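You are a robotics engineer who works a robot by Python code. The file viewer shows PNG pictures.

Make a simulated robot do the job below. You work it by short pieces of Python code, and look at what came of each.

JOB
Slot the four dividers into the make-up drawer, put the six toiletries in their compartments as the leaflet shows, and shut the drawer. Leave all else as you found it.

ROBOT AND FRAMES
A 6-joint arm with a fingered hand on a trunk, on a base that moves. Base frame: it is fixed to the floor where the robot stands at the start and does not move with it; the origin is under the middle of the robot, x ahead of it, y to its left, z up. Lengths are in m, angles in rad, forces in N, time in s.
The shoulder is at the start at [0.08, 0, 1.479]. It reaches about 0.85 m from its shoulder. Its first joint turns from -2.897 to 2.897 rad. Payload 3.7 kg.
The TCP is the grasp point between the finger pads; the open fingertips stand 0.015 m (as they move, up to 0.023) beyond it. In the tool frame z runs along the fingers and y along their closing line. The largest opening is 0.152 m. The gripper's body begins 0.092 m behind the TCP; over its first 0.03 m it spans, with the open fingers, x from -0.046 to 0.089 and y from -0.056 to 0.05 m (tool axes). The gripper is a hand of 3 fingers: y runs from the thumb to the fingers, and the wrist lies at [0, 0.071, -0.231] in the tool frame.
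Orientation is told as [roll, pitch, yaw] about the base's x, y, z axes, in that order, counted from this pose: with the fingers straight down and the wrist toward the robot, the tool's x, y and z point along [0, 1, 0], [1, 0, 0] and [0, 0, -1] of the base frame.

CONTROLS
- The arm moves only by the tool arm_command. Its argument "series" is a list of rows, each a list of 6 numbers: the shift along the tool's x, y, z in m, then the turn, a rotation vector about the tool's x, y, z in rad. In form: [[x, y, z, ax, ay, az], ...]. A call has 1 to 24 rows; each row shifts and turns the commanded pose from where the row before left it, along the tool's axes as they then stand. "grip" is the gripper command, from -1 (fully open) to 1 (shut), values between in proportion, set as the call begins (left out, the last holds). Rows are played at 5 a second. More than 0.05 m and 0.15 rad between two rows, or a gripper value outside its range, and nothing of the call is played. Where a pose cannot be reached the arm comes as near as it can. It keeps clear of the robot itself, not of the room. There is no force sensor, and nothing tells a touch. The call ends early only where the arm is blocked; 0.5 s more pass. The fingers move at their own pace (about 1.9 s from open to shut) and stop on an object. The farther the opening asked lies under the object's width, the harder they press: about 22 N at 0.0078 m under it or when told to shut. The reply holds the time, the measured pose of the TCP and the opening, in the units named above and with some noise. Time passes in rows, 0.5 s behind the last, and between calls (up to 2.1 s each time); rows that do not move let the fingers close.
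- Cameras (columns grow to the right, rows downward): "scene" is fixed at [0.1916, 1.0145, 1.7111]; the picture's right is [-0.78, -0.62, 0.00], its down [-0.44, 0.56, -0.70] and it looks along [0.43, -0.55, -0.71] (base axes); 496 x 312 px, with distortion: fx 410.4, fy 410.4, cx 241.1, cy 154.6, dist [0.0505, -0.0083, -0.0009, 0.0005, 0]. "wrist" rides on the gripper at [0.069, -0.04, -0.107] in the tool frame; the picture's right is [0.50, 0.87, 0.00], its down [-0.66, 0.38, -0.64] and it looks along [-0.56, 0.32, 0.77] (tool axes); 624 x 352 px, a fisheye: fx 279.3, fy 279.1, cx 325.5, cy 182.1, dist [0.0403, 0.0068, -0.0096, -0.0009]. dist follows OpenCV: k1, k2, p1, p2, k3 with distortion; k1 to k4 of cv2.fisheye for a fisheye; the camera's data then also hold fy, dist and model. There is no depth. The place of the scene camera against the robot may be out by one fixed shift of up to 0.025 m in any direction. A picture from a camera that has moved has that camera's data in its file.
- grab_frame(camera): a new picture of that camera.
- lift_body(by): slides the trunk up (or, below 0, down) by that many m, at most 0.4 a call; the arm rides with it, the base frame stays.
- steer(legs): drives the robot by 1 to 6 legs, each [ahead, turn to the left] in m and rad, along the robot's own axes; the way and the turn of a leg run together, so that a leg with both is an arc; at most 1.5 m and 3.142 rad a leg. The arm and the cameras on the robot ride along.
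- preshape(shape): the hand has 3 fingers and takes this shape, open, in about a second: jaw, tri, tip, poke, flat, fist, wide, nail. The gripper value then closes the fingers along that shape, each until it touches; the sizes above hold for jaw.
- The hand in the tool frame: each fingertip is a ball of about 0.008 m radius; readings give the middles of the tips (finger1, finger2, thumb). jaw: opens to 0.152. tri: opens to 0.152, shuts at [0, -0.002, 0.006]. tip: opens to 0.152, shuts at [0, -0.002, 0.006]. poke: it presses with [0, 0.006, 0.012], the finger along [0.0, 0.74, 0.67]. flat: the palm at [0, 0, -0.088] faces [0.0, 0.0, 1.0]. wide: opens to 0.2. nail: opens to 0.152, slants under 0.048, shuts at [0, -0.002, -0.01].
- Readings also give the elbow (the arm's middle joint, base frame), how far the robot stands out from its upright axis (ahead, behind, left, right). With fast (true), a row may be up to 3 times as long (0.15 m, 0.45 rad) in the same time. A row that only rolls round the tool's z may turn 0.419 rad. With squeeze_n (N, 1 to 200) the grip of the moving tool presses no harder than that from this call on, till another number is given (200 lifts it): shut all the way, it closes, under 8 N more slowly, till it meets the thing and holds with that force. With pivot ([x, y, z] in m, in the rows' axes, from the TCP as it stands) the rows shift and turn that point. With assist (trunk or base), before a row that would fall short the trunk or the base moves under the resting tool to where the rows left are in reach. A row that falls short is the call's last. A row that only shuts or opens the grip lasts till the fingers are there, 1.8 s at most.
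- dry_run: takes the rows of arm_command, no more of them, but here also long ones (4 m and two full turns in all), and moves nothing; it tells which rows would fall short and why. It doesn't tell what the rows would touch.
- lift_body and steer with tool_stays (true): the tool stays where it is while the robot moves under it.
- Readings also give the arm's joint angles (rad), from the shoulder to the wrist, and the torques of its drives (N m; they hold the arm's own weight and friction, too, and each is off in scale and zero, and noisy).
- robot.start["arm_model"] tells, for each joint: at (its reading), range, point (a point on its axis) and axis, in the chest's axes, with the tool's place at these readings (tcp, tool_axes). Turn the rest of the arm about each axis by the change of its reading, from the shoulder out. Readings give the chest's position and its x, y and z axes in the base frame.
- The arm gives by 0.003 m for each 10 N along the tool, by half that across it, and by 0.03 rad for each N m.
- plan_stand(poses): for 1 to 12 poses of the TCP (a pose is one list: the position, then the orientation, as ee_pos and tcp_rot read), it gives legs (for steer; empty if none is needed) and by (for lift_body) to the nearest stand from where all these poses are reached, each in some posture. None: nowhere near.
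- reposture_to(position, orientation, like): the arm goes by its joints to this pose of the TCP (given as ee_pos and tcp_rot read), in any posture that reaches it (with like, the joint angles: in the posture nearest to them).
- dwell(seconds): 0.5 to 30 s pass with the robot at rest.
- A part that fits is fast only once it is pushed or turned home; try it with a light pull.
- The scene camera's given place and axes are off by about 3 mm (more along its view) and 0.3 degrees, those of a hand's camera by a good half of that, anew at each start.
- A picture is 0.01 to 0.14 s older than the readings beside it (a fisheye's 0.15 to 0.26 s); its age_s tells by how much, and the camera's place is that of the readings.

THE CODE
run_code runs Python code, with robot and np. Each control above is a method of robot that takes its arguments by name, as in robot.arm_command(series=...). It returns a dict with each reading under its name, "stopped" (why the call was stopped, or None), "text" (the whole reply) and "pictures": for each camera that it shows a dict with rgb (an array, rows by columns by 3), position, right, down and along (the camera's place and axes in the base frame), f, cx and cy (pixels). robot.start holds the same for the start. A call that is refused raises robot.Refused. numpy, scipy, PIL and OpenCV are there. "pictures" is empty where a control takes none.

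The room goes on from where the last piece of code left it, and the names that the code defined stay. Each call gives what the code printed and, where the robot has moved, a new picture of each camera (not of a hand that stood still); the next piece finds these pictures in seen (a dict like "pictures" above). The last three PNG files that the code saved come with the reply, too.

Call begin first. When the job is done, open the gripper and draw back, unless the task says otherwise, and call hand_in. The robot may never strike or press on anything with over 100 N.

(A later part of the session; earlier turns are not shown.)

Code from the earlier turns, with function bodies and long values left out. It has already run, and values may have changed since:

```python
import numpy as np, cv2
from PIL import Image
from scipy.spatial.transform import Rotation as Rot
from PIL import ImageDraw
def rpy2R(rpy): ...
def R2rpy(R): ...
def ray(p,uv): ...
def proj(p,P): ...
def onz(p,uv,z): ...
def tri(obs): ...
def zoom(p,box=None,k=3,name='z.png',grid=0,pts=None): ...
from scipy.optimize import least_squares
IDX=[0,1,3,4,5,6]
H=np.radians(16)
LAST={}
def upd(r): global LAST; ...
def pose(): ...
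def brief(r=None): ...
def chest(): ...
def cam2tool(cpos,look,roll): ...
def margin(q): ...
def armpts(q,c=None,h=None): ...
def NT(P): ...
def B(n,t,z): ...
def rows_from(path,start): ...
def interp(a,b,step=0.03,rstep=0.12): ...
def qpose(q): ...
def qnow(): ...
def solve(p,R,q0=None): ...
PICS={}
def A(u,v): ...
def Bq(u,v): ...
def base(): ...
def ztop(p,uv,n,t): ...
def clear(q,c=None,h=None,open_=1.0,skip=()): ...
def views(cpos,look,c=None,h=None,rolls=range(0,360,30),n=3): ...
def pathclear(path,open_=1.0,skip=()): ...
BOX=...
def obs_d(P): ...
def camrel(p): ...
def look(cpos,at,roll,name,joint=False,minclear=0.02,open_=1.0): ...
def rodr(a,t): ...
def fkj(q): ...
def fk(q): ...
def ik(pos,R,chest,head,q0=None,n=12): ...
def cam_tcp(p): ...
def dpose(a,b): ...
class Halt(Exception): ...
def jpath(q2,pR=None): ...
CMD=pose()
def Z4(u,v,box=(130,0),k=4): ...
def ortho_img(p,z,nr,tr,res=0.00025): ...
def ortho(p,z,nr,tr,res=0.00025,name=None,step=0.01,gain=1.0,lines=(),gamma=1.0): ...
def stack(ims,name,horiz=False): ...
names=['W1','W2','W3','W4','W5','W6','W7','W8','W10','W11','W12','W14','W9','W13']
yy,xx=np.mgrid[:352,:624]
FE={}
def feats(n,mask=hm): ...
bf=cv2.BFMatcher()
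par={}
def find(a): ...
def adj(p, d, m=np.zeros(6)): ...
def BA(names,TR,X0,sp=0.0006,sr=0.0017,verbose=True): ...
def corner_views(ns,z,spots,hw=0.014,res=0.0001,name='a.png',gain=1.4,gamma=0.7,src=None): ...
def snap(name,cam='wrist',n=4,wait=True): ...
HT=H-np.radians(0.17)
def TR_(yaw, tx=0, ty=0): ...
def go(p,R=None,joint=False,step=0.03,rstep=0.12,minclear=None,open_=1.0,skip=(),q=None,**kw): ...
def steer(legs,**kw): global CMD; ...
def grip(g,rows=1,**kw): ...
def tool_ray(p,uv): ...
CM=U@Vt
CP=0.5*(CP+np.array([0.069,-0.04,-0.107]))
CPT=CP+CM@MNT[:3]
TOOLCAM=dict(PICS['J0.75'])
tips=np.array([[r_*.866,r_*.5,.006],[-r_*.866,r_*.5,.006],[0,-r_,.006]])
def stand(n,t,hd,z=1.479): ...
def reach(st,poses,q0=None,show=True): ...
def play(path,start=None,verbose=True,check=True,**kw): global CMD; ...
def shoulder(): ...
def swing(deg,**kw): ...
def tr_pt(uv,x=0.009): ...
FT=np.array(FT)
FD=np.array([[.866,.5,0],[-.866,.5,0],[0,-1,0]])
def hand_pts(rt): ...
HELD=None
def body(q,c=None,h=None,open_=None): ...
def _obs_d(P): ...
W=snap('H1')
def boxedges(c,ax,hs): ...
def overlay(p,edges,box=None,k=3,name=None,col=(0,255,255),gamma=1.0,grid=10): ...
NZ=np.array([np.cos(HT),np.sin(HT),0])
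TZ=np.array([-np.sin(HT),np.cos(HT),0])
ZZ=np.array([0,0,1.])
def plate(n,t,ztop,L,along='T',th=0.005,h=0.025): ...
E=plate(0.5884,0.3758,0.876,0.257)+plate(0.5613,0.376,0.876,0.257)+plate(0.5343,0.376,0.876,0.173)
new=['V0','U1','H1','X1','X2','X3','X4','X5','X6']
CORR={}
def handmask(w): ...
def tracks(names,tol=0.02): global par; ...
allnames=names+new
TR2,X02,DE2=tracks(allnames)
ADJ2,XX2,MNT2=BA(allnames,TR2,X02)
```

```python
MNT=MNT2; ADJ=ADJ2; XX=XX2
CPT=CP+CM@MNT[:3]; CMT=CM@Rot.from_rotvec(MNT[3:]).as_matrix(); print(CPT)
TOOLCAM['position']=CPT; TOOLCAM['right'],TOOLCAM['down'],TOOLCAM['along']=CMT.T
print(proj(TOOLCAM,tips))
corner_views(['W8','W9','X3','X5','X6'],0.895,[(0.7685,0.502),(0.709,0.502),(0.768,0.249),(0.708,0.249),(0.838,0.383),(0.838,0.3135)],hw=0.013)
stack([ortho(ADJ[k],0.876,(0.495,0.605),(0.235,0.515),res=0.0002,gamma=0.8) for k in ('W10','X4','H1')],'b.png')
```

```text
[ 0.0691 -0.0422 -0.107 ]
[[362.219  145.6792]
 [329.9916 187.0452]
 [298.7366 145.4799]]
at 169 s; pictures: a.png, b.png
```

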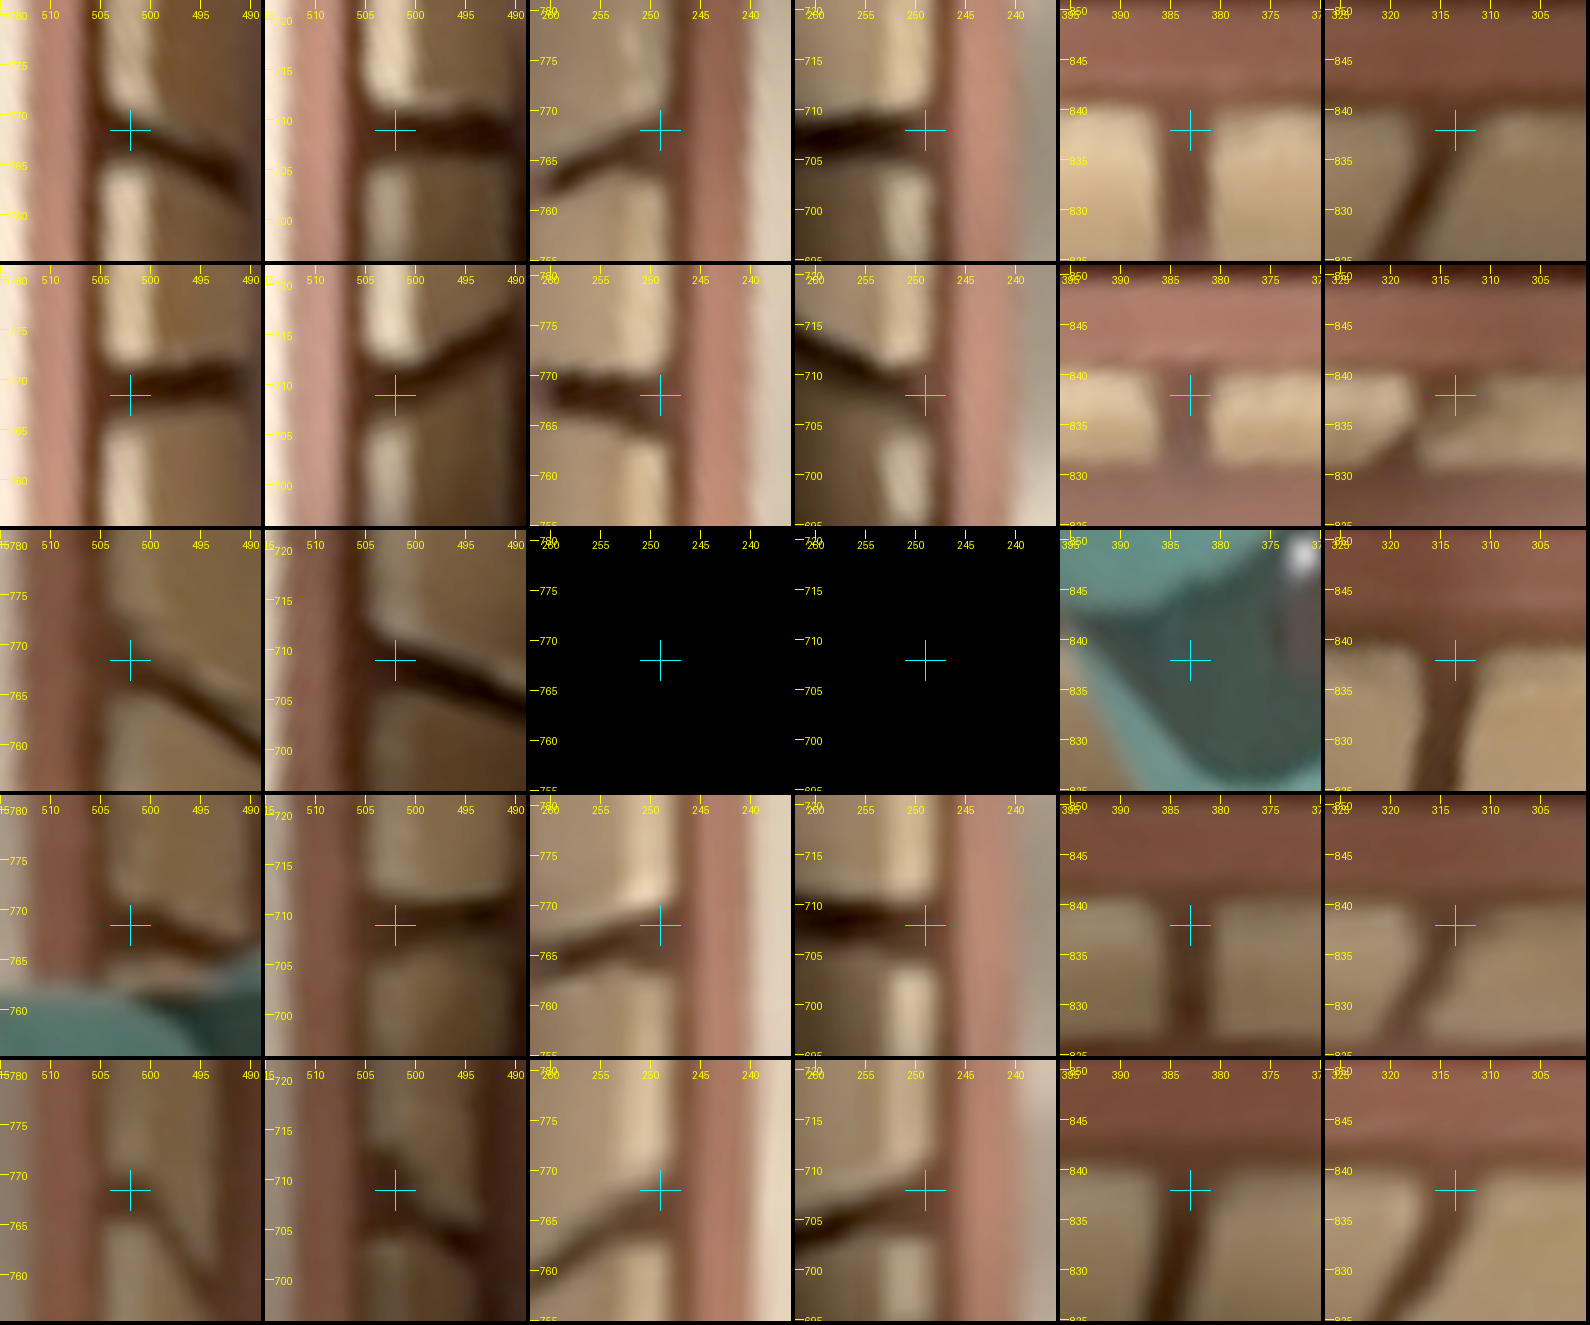

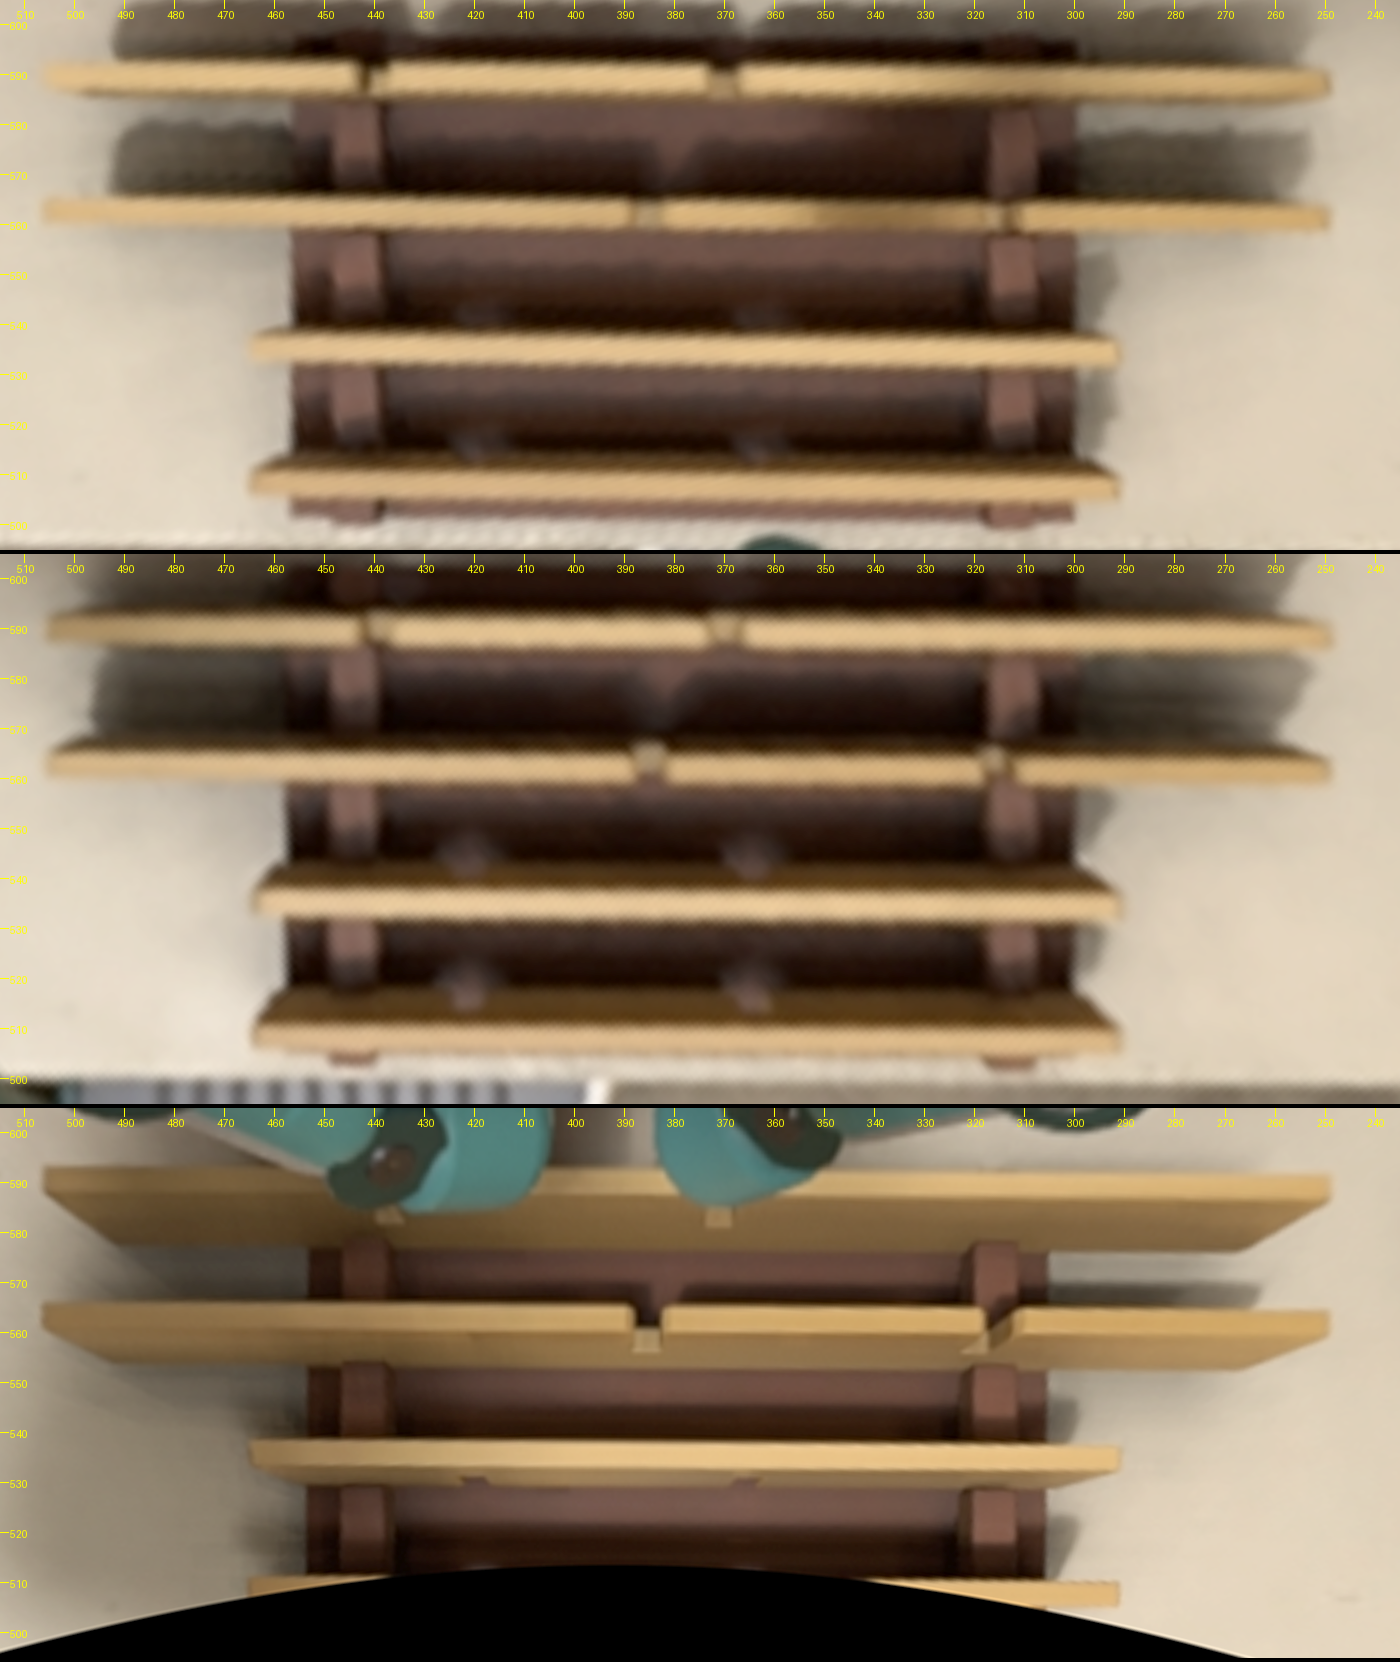

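```python
HT=H-np.radians(0.28); NZ=np.array([np.cos(HT),np.sin(HT),0]); TZ=np.array([-np.sin(HT),np.cos(HT),0])
def buildmap():
    global MAPX,MAPD
    MX=[];MD=[]
    for t,X,de in zip(TR2,XX2,DE2):
        e=max(np.linalg.norm(proj(ADJ2[a],X)-uv) for a,uv in t)
        if e<0.6 and len(t)>=2:
            ds=np.array([(X-ADJ2[a]['position'])/np.linalg.norm(X-ADJ2[a]['position']) for a,_ in t])
            if (ds@ds.T).min()<np.cos(np.radians(8)):
                for d in de: MX.append(X);MD.append(d)
    MAPX=np.array(MX);MAPD=np.array(MD); print(len(MAPX))
buildmap()
def localize(name,verbose=True):
    p=PICS[name]; feats(name,handmask(p['read']['gripper_width'])); uv,de,_=FE[name]
    pu=proj(p,MAPX); D=np.linalg.norm(uv[:,None]-pu[None],axis=2); I=[];J=[]
    for i in range(len(uv)):
        js=np.where(D[i]<4)[0]
        if len(js):
            dd=np.linalg.norm(MAPD[js]-de[i],axis=1)
            if dd.min()<270: I.append(i);J.append(js[dd.argmin()])
    sd=np.r_[[0.0006]*3,[0.0013]*3]
    def f(x):
        r=((proj(adj(p,x*sd),MAPX[J])-uv[I])/0.35); e=np.linalg.norm(r,axis=1)
        return np.r_[(r*np.sqrt(2*np.log1p(e**2/2)/np.maximum(e**2,1e-9))[:,None]).ravel(),x]
    s=least_squares(f,np.zeros(6)); q=adj(p,s.x*sd); e=np.linalg.norm(proj(q,MAPX[J])-uv[I],axis=1)
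    sig=np.sqrt(np.diag(np.linalg.inv(s.jac.T@s.jac)))*sd
    if verbose: print('loc',name,len(I),'inl',(e<0.7).sum(),'shift',np.round(NT(s.x[:3]*sd[:3])*1000,2),'sig',np.round(sig[:3]*1000,2))
    PICS[name]=q; return q
def true_tcp(p):
    M=np.array([p['right'],p['down'],p['along']]).T; R=M@CMT.T; U,_,Vt=np.linalg.svd(R); R=U@Vt
    return p['position']-R@CPT,R
def dNT(a,b):
    e=dpose(a,b); return np.round(NT((a[0]-b[0])*1000),2),np.round(NT(e[1]),2)
go(B(0.60,0.40,1.0),TR_(100),joint=True,minclear=0.02)
grip(0.75)
go(B(0.587,0.393,0.95),TR_(65),joint=True,minclear=0.01)
go(B(0.587,0.393,0.897),TR_(60),minclear=0.003,step=0.015)
snap('H2'); W=localize('H2'); print(dNT(true_tcp(W),CMD))
def plate(n,t,ztop,L,along='T',th=0.005,h=0.022):
    ax=[TZ,NZ,ZZ] if along=='T' else [NZ,TZ,ZZ]
    return boxedges(B(n,t,ztop-h/2),ax,[L/2,th/2,h/2])
E=plate(0.5897,0.3775,0.876,0.257)+plate(0.5628,0.3775,0.876,0.257)+plate(0.5357,0.3777,0.876,0.1735)
stack([overlay(W,E,(80,30,200,170),6),overlay(W,E,(420,30,540,170),6)],'a.png',True)
```

```text
2603
t 170.9 NT [ 601.2  400.4 1000.7] w 0.151 q [-1.24  0.01  0.    2.06 -0.61 -1.67 -2.24] errNT [1.2 0.4 0.7] [-0.19 -0.27 -0.04]
grip 0.75 w 0.0185 [[0.0107, 0.0057, 0.0042], [-0.0108, 0.0061, 0.0045], [-0.0002, -0.0167, 0.0053]] None
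t 175.4 NT [587.6 393.5 950.4] w 0.0201 q [-1.23  0.06  0.    1.79 -0.73 -1.86 -1.67] errNT [0.6 0.4 0.4] [-0.05  0.03 -0.05]
Traceback (most recent call last):
  File "code45", line 38, in <module>
    go(B(0.587,0.393,0.897),TR_(60),minclear=0.003,step=0.015)
    ~~^^^^^^^^^^^^^^^^^^^^^^^^^^^^^^^^^^^^^^^^^^^^^^^^^^^^^^^^
  File "code30", line 21, in go
    if isinstance(pc[0],str) or pc[0][1]<minclear: raise Halt(str(pc))
                                                   ^^^^^^^^^^^^^^^^^^^
Halt: (('knob', 0.001), 'margin', np.float64(0.17))
at 175 s; pictures: scene, wrist
```

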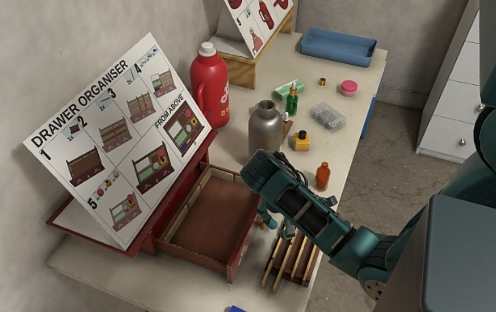

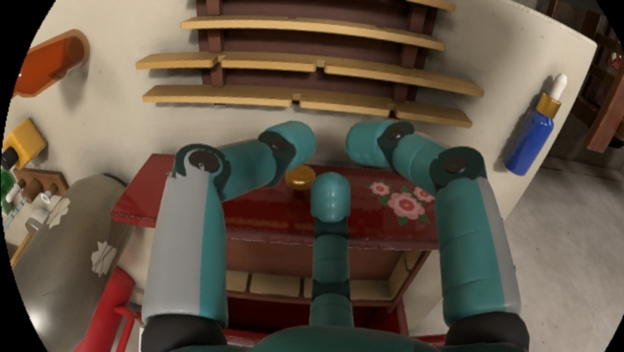

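```python
print(NT(tri([(ADJ['W12'],Z4(995,592)),(ADJ['W10'],Z4(896,432)),(ADJ['W14'],Z4(609,1057))])[0]), NT(tri([(ADJ['W10'],Z4(310,172)),(ADJ['W12'],Z4(489,205))])[0]))
BOX['knob']=(0.630,0.656,0.365,0.389,0.910); BOX['front']=(0.655,0.667,0.229,0.525,0.938)
go(B(0.587,0.406,0.93),TR_(60),minclear=0.003,step=0.015)
go(B(0.587,0.406,0.897),TR_(60),minclear=0.003,step=0.015)
snap('H2'); W=localize('H2'); print(dNT(true_tcp(W),CMD))
def plate(n,t,ztop,L,along='T',th=0.005,h=0.022):
    ax=[TZ,NZ,ZZ] if along=='T' else [NZ,TZ,ZZ]
    return boxedges(B(n,t,ztop-h/2),ax,[L/2,th/2,h/2])
E=plate(0.5897,0.3775,0.876,0.257)+plate(0.5628,0.3775,0.876,0.257)+plate(0.5357,0.3777,0.876,0.1735)
stack([overlay(W,E,(70,40,190,180),6),overlay(W,E,(410,40,530,180),6)],'a.png',True)
```

```text
[0.6375 0.3772 0.899 ] [0.656  0.5237 0.938 ]
t 176.1 NT [587.8 406.1 930.9] w 0.0201 q [-1.26  0.06  0.    1.72 -0.72 -1.88 -1.52] errNT [0.8 0.1 0.9] [-0.25  0.02  0.08]
t 177.1 NT [586.7 405.8 898.1] w 0.0201 q [-1.26  0.06  0.    1.6  -0.7  -1.79 -1.44] errNT [-0.4 -0.2  1.1] [-0.26  0.01  0.31]
loc H2 18 inl 17 shift [-0.27 -0.12 -0.31] sig [0.17 0.2  0.2 ]
(array([0.23, 0.11, 0.22]), array([-0.15, -0.06,  0.21]))
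at 178 s; pictures: scene, wrist, a.png
```

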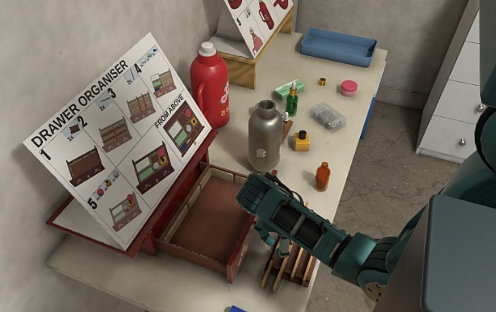

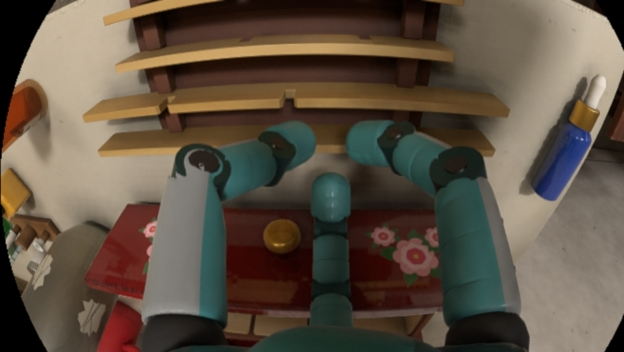

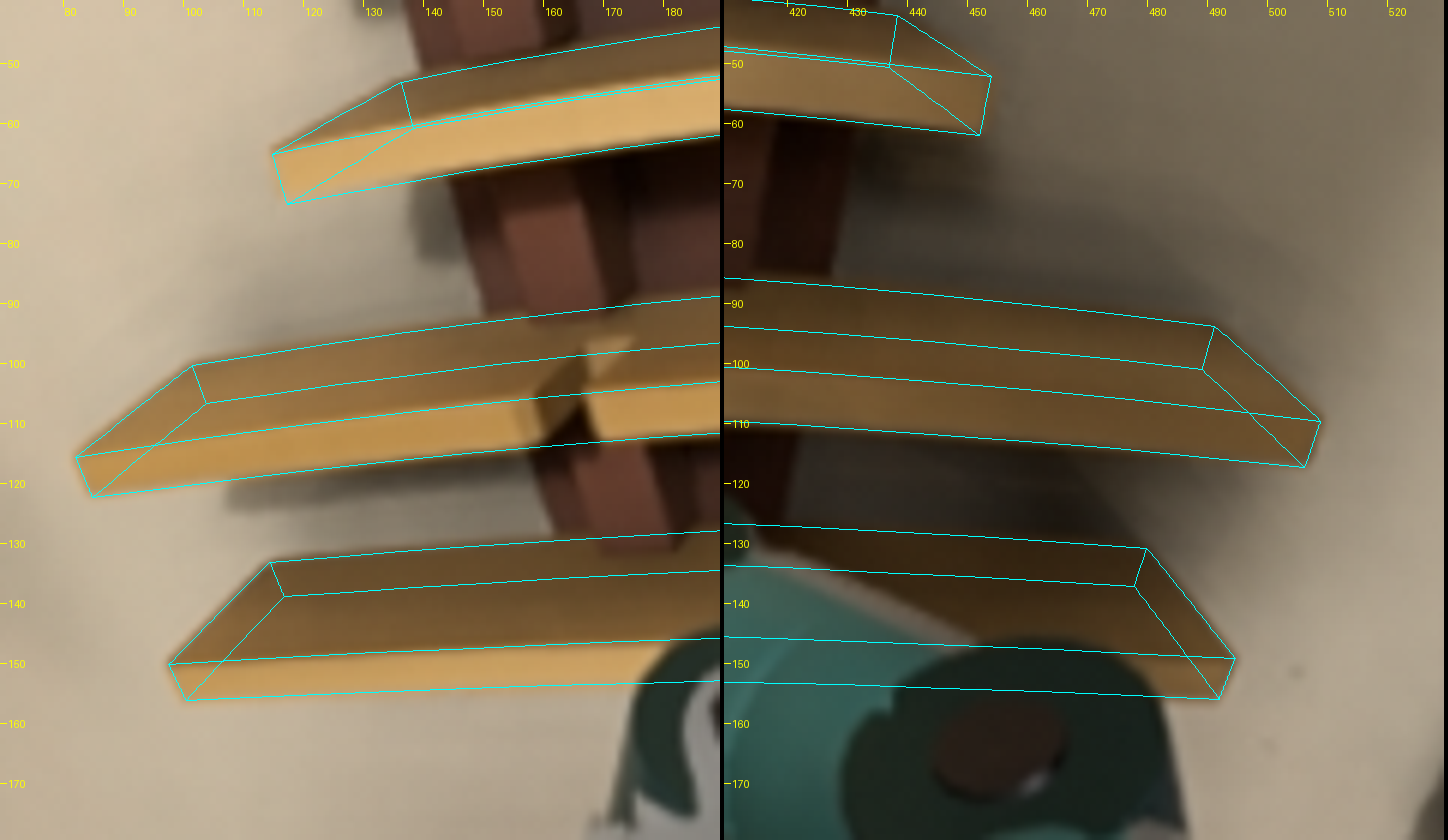

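```python
go(B(0.587,0.406,0.875),TR_(60),step=0.006)
snap('G0'); W=localize('G0'); print(dNT(true_tcp(W),CMD),LAST['fingertips'])
overlay(W,E,(60,60,540,240),3.3,'a.png')
```

```text
t 178.8 NT [587.2 406.3 876.5] w 0.0201 q [-1.26  0.07  0.    1.5  -0.69 -1.72 -1.39] errNT [0.2 0.3 1.5] [-0.32 -0.09  0.31]
loc G0 3 inl 3 shift [-0.58  0.03  0.08] sig [0.29 0.3  0.27]
(array([1.61, 0.62, 0.14]), array([-0.17, -0.  ,  0.18])) [[0.0158, 0.0087, 0.0057], [-0.0147, 0.009, 0.0061], [-0.0008, -0.0187, 0.0061]]
at 179 s; pictures: scene, wrist, a.png
```

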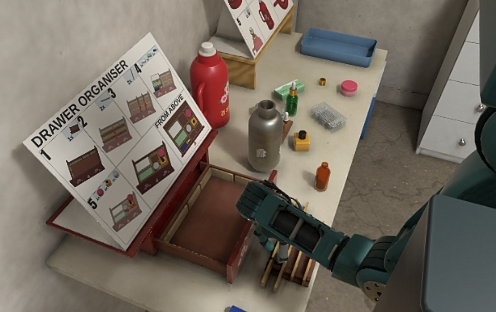

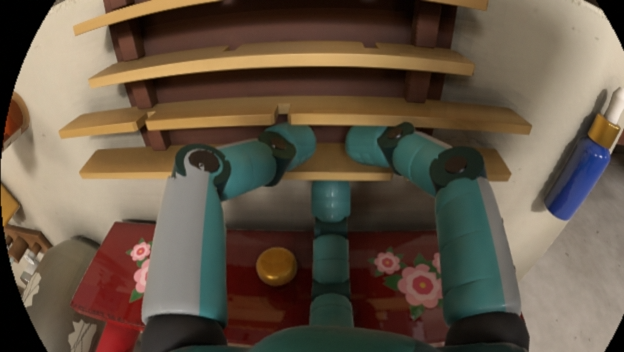

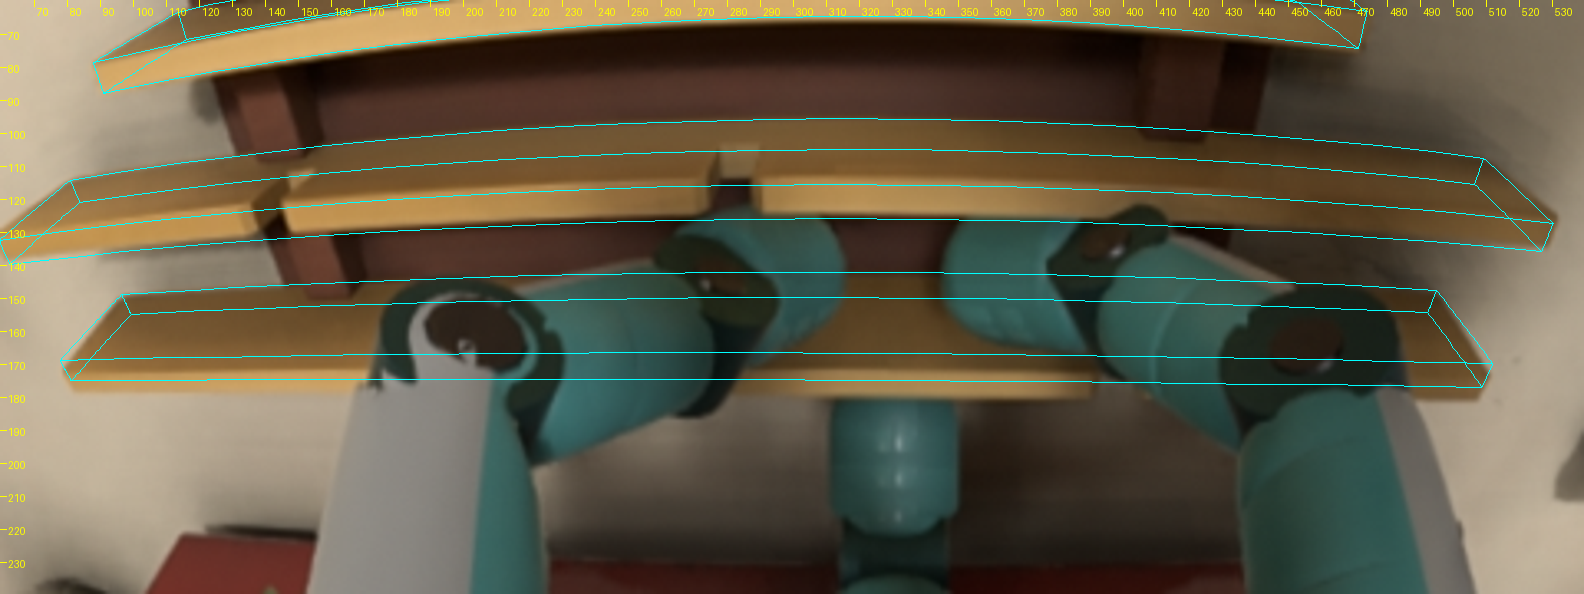

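```python
go(B(0.5855,0.406,0.8765),TR_(60),step=0.006)
grip(1.0,squeeze_n=14)
snap('G1'); W=localize('G1'); print(dNT(true_tcp(W),CMD),LAST['fingertips'],LAST['gripper_width'])
overlay(W,E,(60,60,540,240),3.3,'a.png')
```

```text
t 179.9 NT [586.6 407.4 877.4] w 0.0201 q [-1.26  0.06  0.    1.52 -0.69 -1.73 -1.39] errNT [1.1 1.3 0.9] [-0.32 -0.09  0.31]
grip 1.0 w 0.0022 [[0.0108, 0.0054, 0.0057], [-0.0133, 0.0075, 0.0073], [-0.0003, -0.0084, 0.0063]] None
loc G1 3 inl 3 shift [-0.04 -0.7  -0.35] sig [0.29 0.3  0.27]
(array([0.79, 0.58, 0.27]), array([-0.15,  0.02,  0.14])) [[0.0068, 0.0041, 0.004], [-0.0111, 0.0077, 0.0056], [-0.0001, -0.0074, 0.0048]] 0.0036
at 181 s; pictures: scene, wrist, a.png
```

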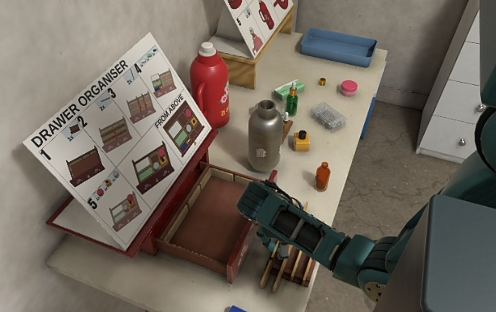

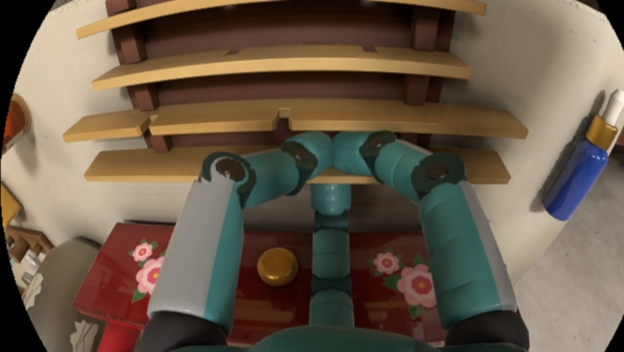

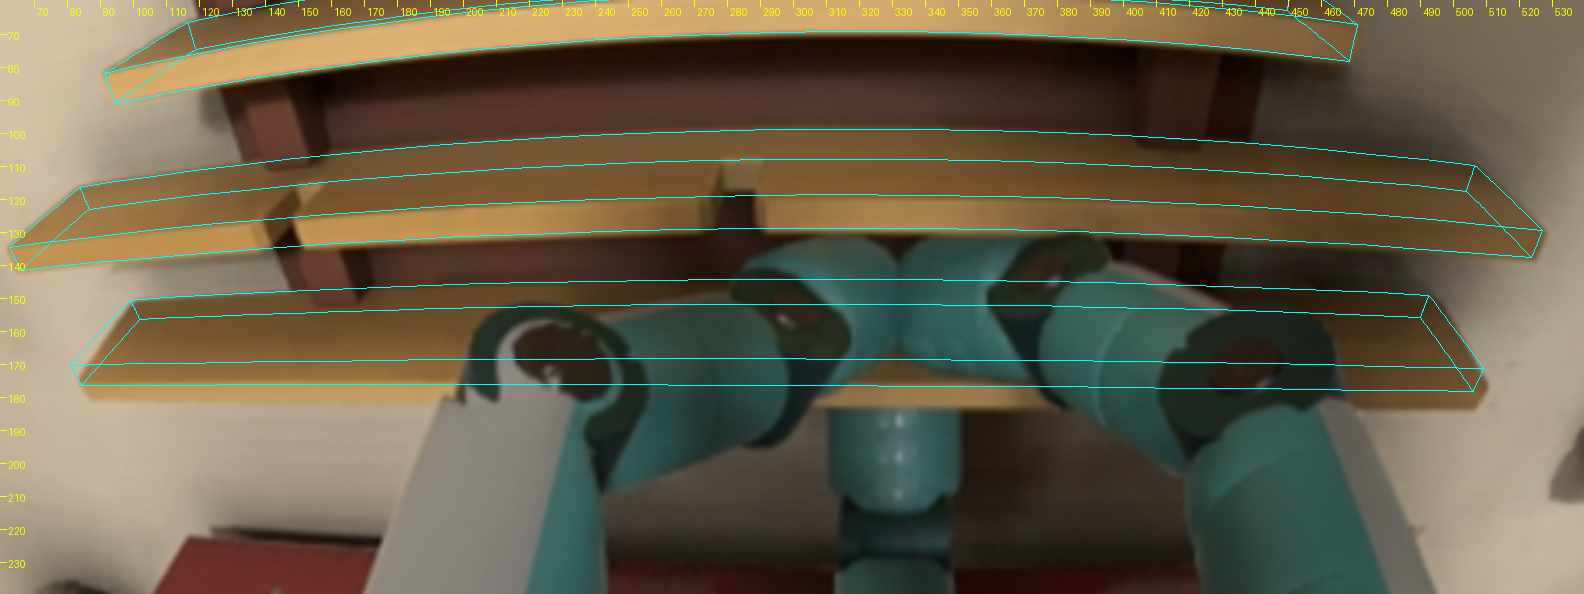

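```python
from scipy.ndimage import map_coordinates, gaussian_filter
def plate_edges(L,th=0.005,h=0.022):
    # object frame: x along, y = toward far side (away from camera), z up; origin at top centre
    a=L/2;b=th/2
    return [((-a,-b,-h),(a,-b,-h),40),((-a,b,0),(a,b,0),40),((-a,-b,0),(a,-b,0),40),((-a,-b,-h),(-a,-b,0),10),((a,-b,-h),(a,-b,0),10),((-a,-b,0),(-a,b,0),3),((a,-b,0),(a,b,0),3)]
def fingermask(p):
    m=np.full((352,624),255,np.uint8); m[np.hypot(xx-325.5,yy-182)>315]=0
    for f,tp in zip(FD,p['read']['fingertips']):
        rt=np.hypot(tp[0],tp[1]); v=[np.interp(rt,FT[:,0],FT[:,k]) for k in range(1,5)]
        if rt<FT[0,0]: v[0]-=FT[0,0]-rt; v[2]-=FT[0,0]-rt
        ch=np.array([(rt,0.006),(v[2],v[3]),(v[0],v[1]),(0.04,-0.095)])
        for i in range(3):
            for s in np.linspace(0,1,5):
                a=ch[i]*(1-s)+ch[i+1]*s; a=f*a[0]+[0,0,a[1]]
                uv=proj(TOOLCAM,a); cv2.circle(m,(int(uv[0]),int(uv[1])),int(279*np.arcsin(0.0135/np.linalg.norm(a-CPT))),0,-1)
    return m
def edgefit(p,edges,P0,R0_,mask=None,searches=(5,3,2,1.5),sp=0.004,sr=0.12,verbose=True):
    img=np.stack([gaussian_filter(np.sqrt(p['rgb'][...,c].astype(float)),0.6) for c in range(3)],-1)
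    X=[];Dv=[]
    for a,b,n in edges:
        a=np.array(a);b=np.array(b)
        for s in (np.arange(n)+0.5)/n:
            if n<=10: s=0.2+0.6*s
            X.append(a+(b-a)*s); Dv.append((b-a)/np.linalg.norm(b-a))
    X=np.array(X);Dv=np.array(Dv); x=np.zeros(6); sd=np.r_[[sp]*3,[sr]*3]
    def tf(x): return P0+R0_@x[:3],R0_@Rot.from_rotvec(x[3:]).as_matrix()
    for sr_ in searches:
        P,R=tf(x); uv=proj(p,X@R.T+P); tv=proj(p,(X+Dv*1e-4)@R.T+P)-uv; tv/=np.linalg.norm(tv,axis=1)[:,None]; nv=tv[:,::-1]*[1,-1]
        ss=np.arange(-sr_-0.5,sr_+0.51,0.25); S=uv[:,None]+ss[None,:,None]*nv[:,None]
        v=np.mean([np.stack([map_coordinates(img[...,c],[S[...,1]+o*tv[:,None,1],S[...,0]+o*tv[:,None,0]],order=1,mode='nearest') for c in range(3)],-1) for o in(-1,0,1)],0)
        g=np.linalg.norm(v[:,4:]-v[:,:-4],axis=2); s2=ss[2:-2]
        k=(g*np.exp(-0.5*(s2/sr_/1.2)**2)).argmax(1); i=np.arange(len(k))
        lo=np.clip(k[:,None]+np.arange(-4,5),0,len(s2)-1); gw=np.maximum(g[i[:,None],lo]-0.6*g[i,k][:,None],0); off=(gw*s2[lo]).sum(1)/np.maximum(gw.sum(1),1e-9)
        ok=(g[i,k]>0.35)&(k>0)&(k<len(s2)-1)&(uv[:,0]>2)&(uv[:,0]<621)&(uv[:,1]>2)&(uv[:,1]<349)
        if mask is not None: ok&=mask[np.clip(uv[:,1].astype(int),0,351),np.clip(uv[:,0].astype(int),0,623)]>0
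        tg=uv+off[:,None]*nv
        def f(x):
            P,R=tf(x); r=((proj(p,X[ok]@R.T+P)-tg[ok])*nv[ok]).sum(1)/0.3; c=max(1,sr_/1.5)
            return np.r_[np.sign(r)*c*np.sqrt(np.log1p((r/c)**2)),x/sd]
        s=least_squares(f,x,x_scale=sd); x=s.x
    P,R=tf(x); r=((proj(p,X[ok]@R.T+P)-tg[ok])*nv[ok]).sum(1)
    if verbose: print('edgefit n',ok.sum(),'medres',round(np.median(np.abs(r)),2),'inl',(np.abs(r)<0.5).sum())
    return P,R
def pframe(yaw,tilt=0):  # plate frame whose far side (y) points along table direction yaw
    return Rot.from_euler('z',HT+np.radians(yaw-90)).as_matrix()@Rot.from_euler('x',-tilt,degrees=True).as_matrix()
def pbox(P,R,L,th=0.005,h=0.022): return boxedges(P-R[:,2]*h/2,R.T,[L/2,th/2,h/2])
def pshow(P,R,L,h=0.022):
    print('  top centre',np.round(NT(P)*1000,2),'bottom ends',*[np.round(NT(P+R@[s*L/2,0,-h])*1000,2) for s in(-1,1)],'lean(far+) deg',round(np.degrees(np.arcsin(-R[2,1])),2))
LL=0.257; LS=0.1735
for nm,n0,tl in (('H2',0.5897,0),('G1',0.593,8)):
    W=PICS[nm]; P,R=edgefit(W,plate_edges(LL),B(n0,0.3775,0.876),pframe(0,tl),fingermask(W)); pshow(P,R,LL)
P,R=edgefit(PICS['H2'],plate_edges(LL),B(0.5628,0.3775,0.876),pframe(0),fingermask(PICS['H2'])); pshow(P,R,LL)
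grip(1.0,squeeze_n=3,rows=3)
go(B(0.583,0.406,0.8765),TR_(60),step=0.001)
grip(1.0,squeeze_n=14,rows=4)
snap('G2'); W=localize('G2'); print(dNT(true_tcp(W),CMD),LAST['fingertips'],LAST['gripper_width'])
P,R=edgefit(W,plate_edges(LL),B(0.591,0.3785,0.876),pframe(0,3),fingermask(W)); pshow(P,R,LL)
overlay(W,E[12:]+[e+((255,0,0),) for e in pbox(P,R,LL)],(60,60,540,240),3.3,'a.png')
```

```text
edgefit n 80 medres 0.12 inl 75
  top centre [589.63 377.03 876.49] bottom ends [589.26 505.61 854.94] [588.55 248.61 854.07] lean(far+) deg 1.88
edgefit n 82 medres 0.18 inl 78
  top centre [592.98 378.97 877.14] bottom ends [589.43 507.52 855.76] [588.15 250.52 855.34] lean(far+) deg 10.98
edgefit n 134 medres 0.16 inl 123
  top centre [562.35 375.95 876.97] bottom ends [561.7  504.75 856.84] [561.86 247.78 853.11] lean(far+) deg 1.48
grip 1.0 w 0.0049 [[0.0079, 0.0043, 0.0057], [-0.0117, 0.0066, 0.0066], [-0.0001, -0.0078, 0.0052]] None
t 183.4 NT [584.5 405.4 878. ] w 0.0044 q [-1.26  0.06  0.    1.52 -0.69 -1.73 -1.4 ] errNT [ 1.5 -0.6  1.5] [-0.25  0.02  0.08]
grip 1.0 w 0.005 [[0.0071, 0.0036, 0.004], [-0.0114, 0.0068, 0.0065], [0.0004, -0.007, 0.0044]] None
loc G2 5 inl 4 shift [-0.34 -0.18 -0.29] sig [0.27 0.27 0.23]
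(array([ 1.59,  0.36, -0.15]), array([-0.17, -0.06,  0.15])) [[0.0071, 0.0036, 0.004], [-0.0114, 0.0068, 0.0065], [0.0004, -0.007, 0.0044]] 0.005
edgefit n 80 medres 0.17 inl 79
  top centre [590.89 378.7  877.03] bottom ends [588.76 507.26 855.53] [587.71 250.27 854.85] lean(far+) deg 6.93
at 185 s; pictures: scene, wrist, a.png
```

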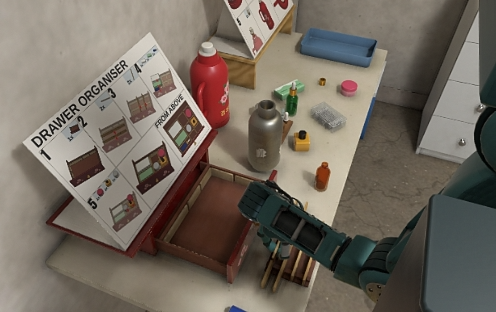

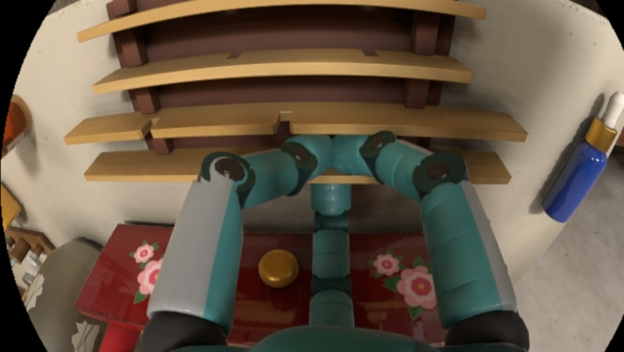

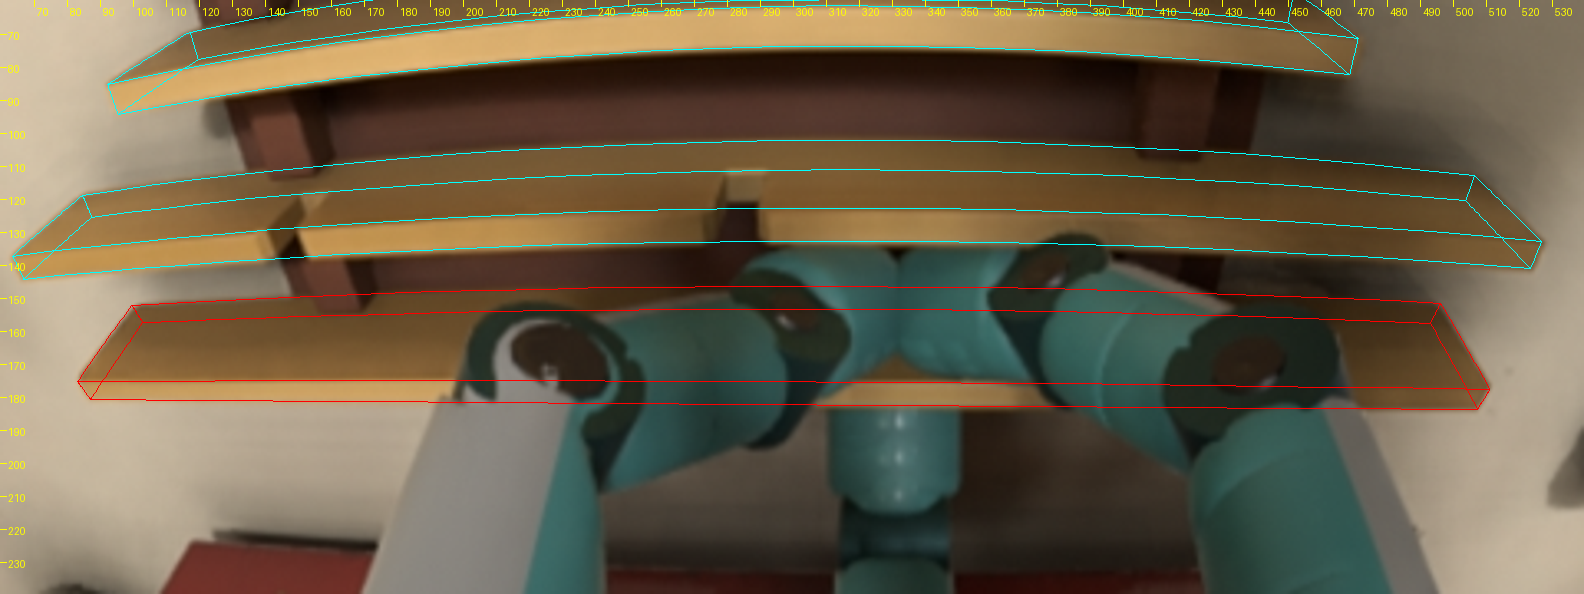

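```python
grip(1.0,squeeze_n=3,rows=3)
go(B(0.581,0.406,0.8765),TR_(60),step=0.001)
grip(1.0,squeeze_n=16,rows=4)
snap('G3'); W=localize('G3'); print(dNT(true_tcp(W),CMD),LAST['fingertips'],LAST['gripper_width'])
P,R=edgefit(W,plate_edges(LL),B(0.59,0.3785,0.876),pframe(0,3),fingermask(W)); pshow(P,R,LL)
go(B(0.5815,0.406,0.91),TR_(60),step=0.005)
snap('G4'); W=localize('G4'); print(dNT(true_tcp(W),CMD),LAST['fingertips'],LAST['gripper_width'])
P,R=edgefit(W,plate_edges(LL),P+[0,0,0.0335],R,fingermask(W)); pshow(P,R,LL)
overlay(W,E[12:]+[e+((255,0,0),) for e in pbox(P,R,LL)],(60,60,540,240),3.3,'a.png')
```

```text
grip 1.0 w 0.0045 [[0.0071, 0.0036, 0.004], [-0.0116, 0.0076, 0.0068], [0.0003, -0.0086, 0.006]] None
t 186.6 NT [582.8 407.  877.4] w 0.0049 q [-1.26  0.05  0.    1.53 -0.69 -1.73 -1.4 ] errNT [1.8 1.1 0.9] [-0.25  0.02  0.08]
grip 1.0 w 0.0049 [[0.0062, 0.0036, 0.004], [-0.0107, 0.0062, 0.0064], [0.0001, -0.0074, 0.0055]] None
loc G3 3 inl 2 shift [ 0.05 -0.56 -0.18] sig [0.35 0.47 0.33]
(array([ 2.81, -0.21, -0.47]), array([-0.13, -0.04,  0.17])) [[0.0062, 0.0036, 0.004], [-0.0107, 0.0062, 0.0064], [0.0001, -0.0074, 0.0055]] 0.0049
edgefit n 79 medres 0.13 inl 75
  top centre [589.59 377.76 876.86] bottom ends [588.86 506.38 855.62] [588.23 249.39 854.14] lean(far+) deg 2.71
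t 189.6 NT [581.4 406.3 910.5] w 0.0042 q [-1.26  0.04  0.    1.66 -0.71 -1.82 -1.48] errNT [-0.1  0.2  0.5] [-0.19  0.12  0.08]
loc G4 27 inl 21 shift [-1.48 -0.81 -0.43] sig [0.19 0.2  0.18]
(array([ 0.75, -0.15, -0.21]), array([-0.13,  0.02,  0.18])) [[0.0062, 0.0036, 0.004], [-0.0107, 0.0062, 0.0064], [0.0001, -0.0074, 0.0055]] 0.0042
edgefit n 81 medres 0.13 inl 78
  top centre [588.69 379.11 909.55] bottom ends [586.89 508.02 890.18] [586.17 251.07 885.15] lean(far+) deg 5.65
at 190 s; pictures: scene, wrist, a.png
```

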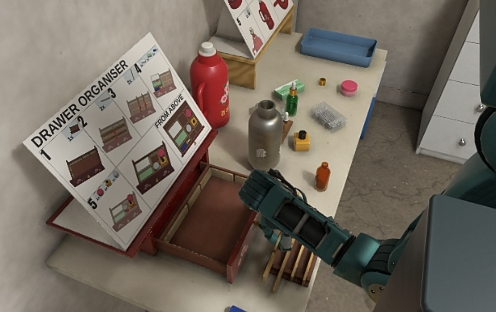

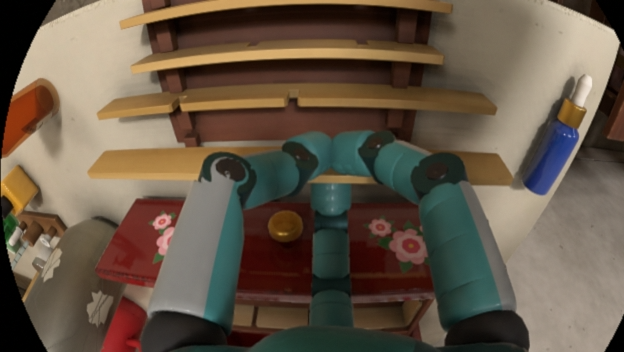

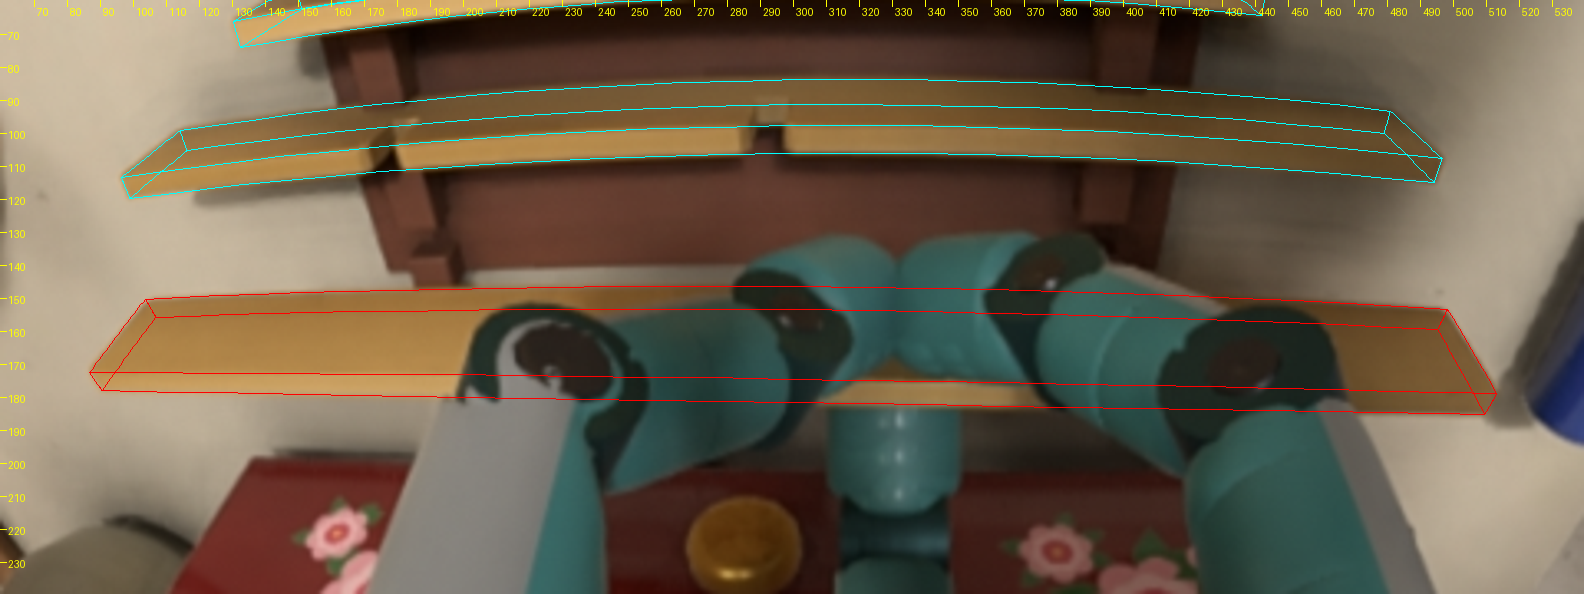

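```python
def inhand(W,P,R):
    tp,tR=true_tcp(W); return tR.T@(P-tp),tR.T@R
GP,GR=inhand(W,P,R); print(GP*1000,GR)
def set_held(GP,GR,L):
    global HELD
    HELD=(np.array([GP+GR@[s*(L/2-0.008),0,-0.011] for s in np.linspace(-1,1,13)]),np.full(13,0.012))
set_held(GP,GR,LL)
def qclear(qs,n=25):
    w=('',9)
    for a,b in zip(qs[:-1],qs[1:]):
        for s in np.linspace(0,1,n):
            k=clear(a+(b-a)*s)
            if k[1]<w[1]: w=k
    return w
c,h=chest()
qa=solve(B(0.585,0.42,0.99),TR_(75)); print(qa,clear(qa))
qb=[q for q in ik(B(0.72,0.39,1.0),TR_(240),c,h,n=10) if q[5]<0]; print(qb); qb=qb[0]; print(clear(qb))
qm=(qa+qb)/2; qm[5]=-1.3; qm[3]+=0.1
for qs in ([qa,qb],[qa,qm,qb]):
    print(qclear(qs)); 
for s in np.linspace(0,1,9):
    q=qa+(qb-qa)*s; p,R_=qpose(q); print(np.round(NT(p),3),round(np.degrees(np.arccos(-R_[2,2]))),clear(q))
```

```text
[-18.9816 -19.9049   0.3001] [[-0.499  -0.8613 -0.0959]
 [-0.8664  0.4985  0.0302]
 [ 0.0218  0.0982 -0.9949]]
[-1.3081  0.0271  0.      1.9923 -0.7547 -1.9245 -1.8539] ('front', 0.035)
[array([-0.9909,  0.4288,  0.    ,  1.4559,  0.7268, -1.8291,  1.7537])]
('front', 0.057)
('front', -0.018)
('drawer', 0.015)
[0.585 0.42  0.99 ] 0 ('front', 0.035)
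[0.649 0.424 0.985] 17 ('front', 0.014)
[0.701 0.416 0.991] 31 ('front', -0.003)
[0.738 0.397 1.   ] 41 ('front', -0.015)
[0.757 0.374 1.005] 44 ('front', -0.012)
[0.76  0.355 1.003] 41 ('front', -0.013)
[0.75  0.349 0.996] 32 ('front', -0.014)
[0.735 0.361 0.992] 18 ('front', 0.006)
[0.72 0.39 1.  ] 0 ('front', 0.057)
at 190 s; pictures: none, as the robot has not moved
```

```python
def findpath(qa,qb,nmid=2,iters=400,target=0.05,seed=0):
    rs=np.random.RandomState(seed)
    mids=[qa+(qb-qa)*(k+1)/(nmid+1) for k in range(nmid)]
    def score(m):
        qs=[qa]+m+[qb]; v=[]
        for a,b in zip(qs[:-1],qs[1:]):
            for s in np.linspace(0,1,8)[1:]: v.append(min(target,clear(a+(b-a)*s)[1]))
        v=np.array(v)
        return v.min()+v.mean()-0.01*sum(np.linalg.norm(b-a) for a,b in zip(qs[:-1],qs[1:]))
    best=score(mids)
    for it in range(iters):
        m=[x.copy() for x in mids]; d=np.zeros(7); d[IDX]=rs.randn(6)*0.12*(rs.rand(6)<0.5)
        for k in ([rs.randint(nmid)] if rs.rand()<0.6 else range(nmid)): m[k]=m[k]+d
        if min(margin(x) for x in m)<0.15 or max(x[5] for x in m)>-0.4 or min(x[3] for x in m)<0.5: continue
        s=score(m)
        if s>best: best,mids=s,m
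    return mids
mids=findpath(qa,qb,iters=300,target=0.06)
print(np.round(mids,2),qclear([qa]+mids+[qb]))
qs=[qa]+mids+[qb]
for a,b in zip(qs[:-1],qs[1:]):
  for s in (0,0.33,0.66):
    q=a+(b-a)*s; p,R_=qpose(q); print(np.round(NT(p),3),round(np.degrees(np.arccos(-R_[2,2]))),clear(q))
```

```text
[[-1.3   0.38  0.    2.31 -0.37 -1.83 -0.93]
 [-1.12  0.49  0.    1.93  0.2  -1.8   0.53]] ('front', 0.035)
[0.585 0.42  0.99 ] 0 ('front', 0.035)
[0.69  0.416 1.061] 25 ('flask', 0.058)
[0.77  0.414 1.162] 50 ('flask', 0.102)
[0.816 0.416 1.285] 74 ('leaf', 0.185)
[0.843 0.387 1.285] 81 ('leaf', 0.151)
[0.855 0.349 1.266] 80 ('leaf', 0.122)
[0.852 0.315 1.228] 70 ('leaf', 0.1)
[0.824 0.315 1.137] 50 ('cab', 0.081)
[0.778 0.34  1.056] 27 ('flask', 0.067)
at 190 s; pictures: none, as the robot has not moved
```

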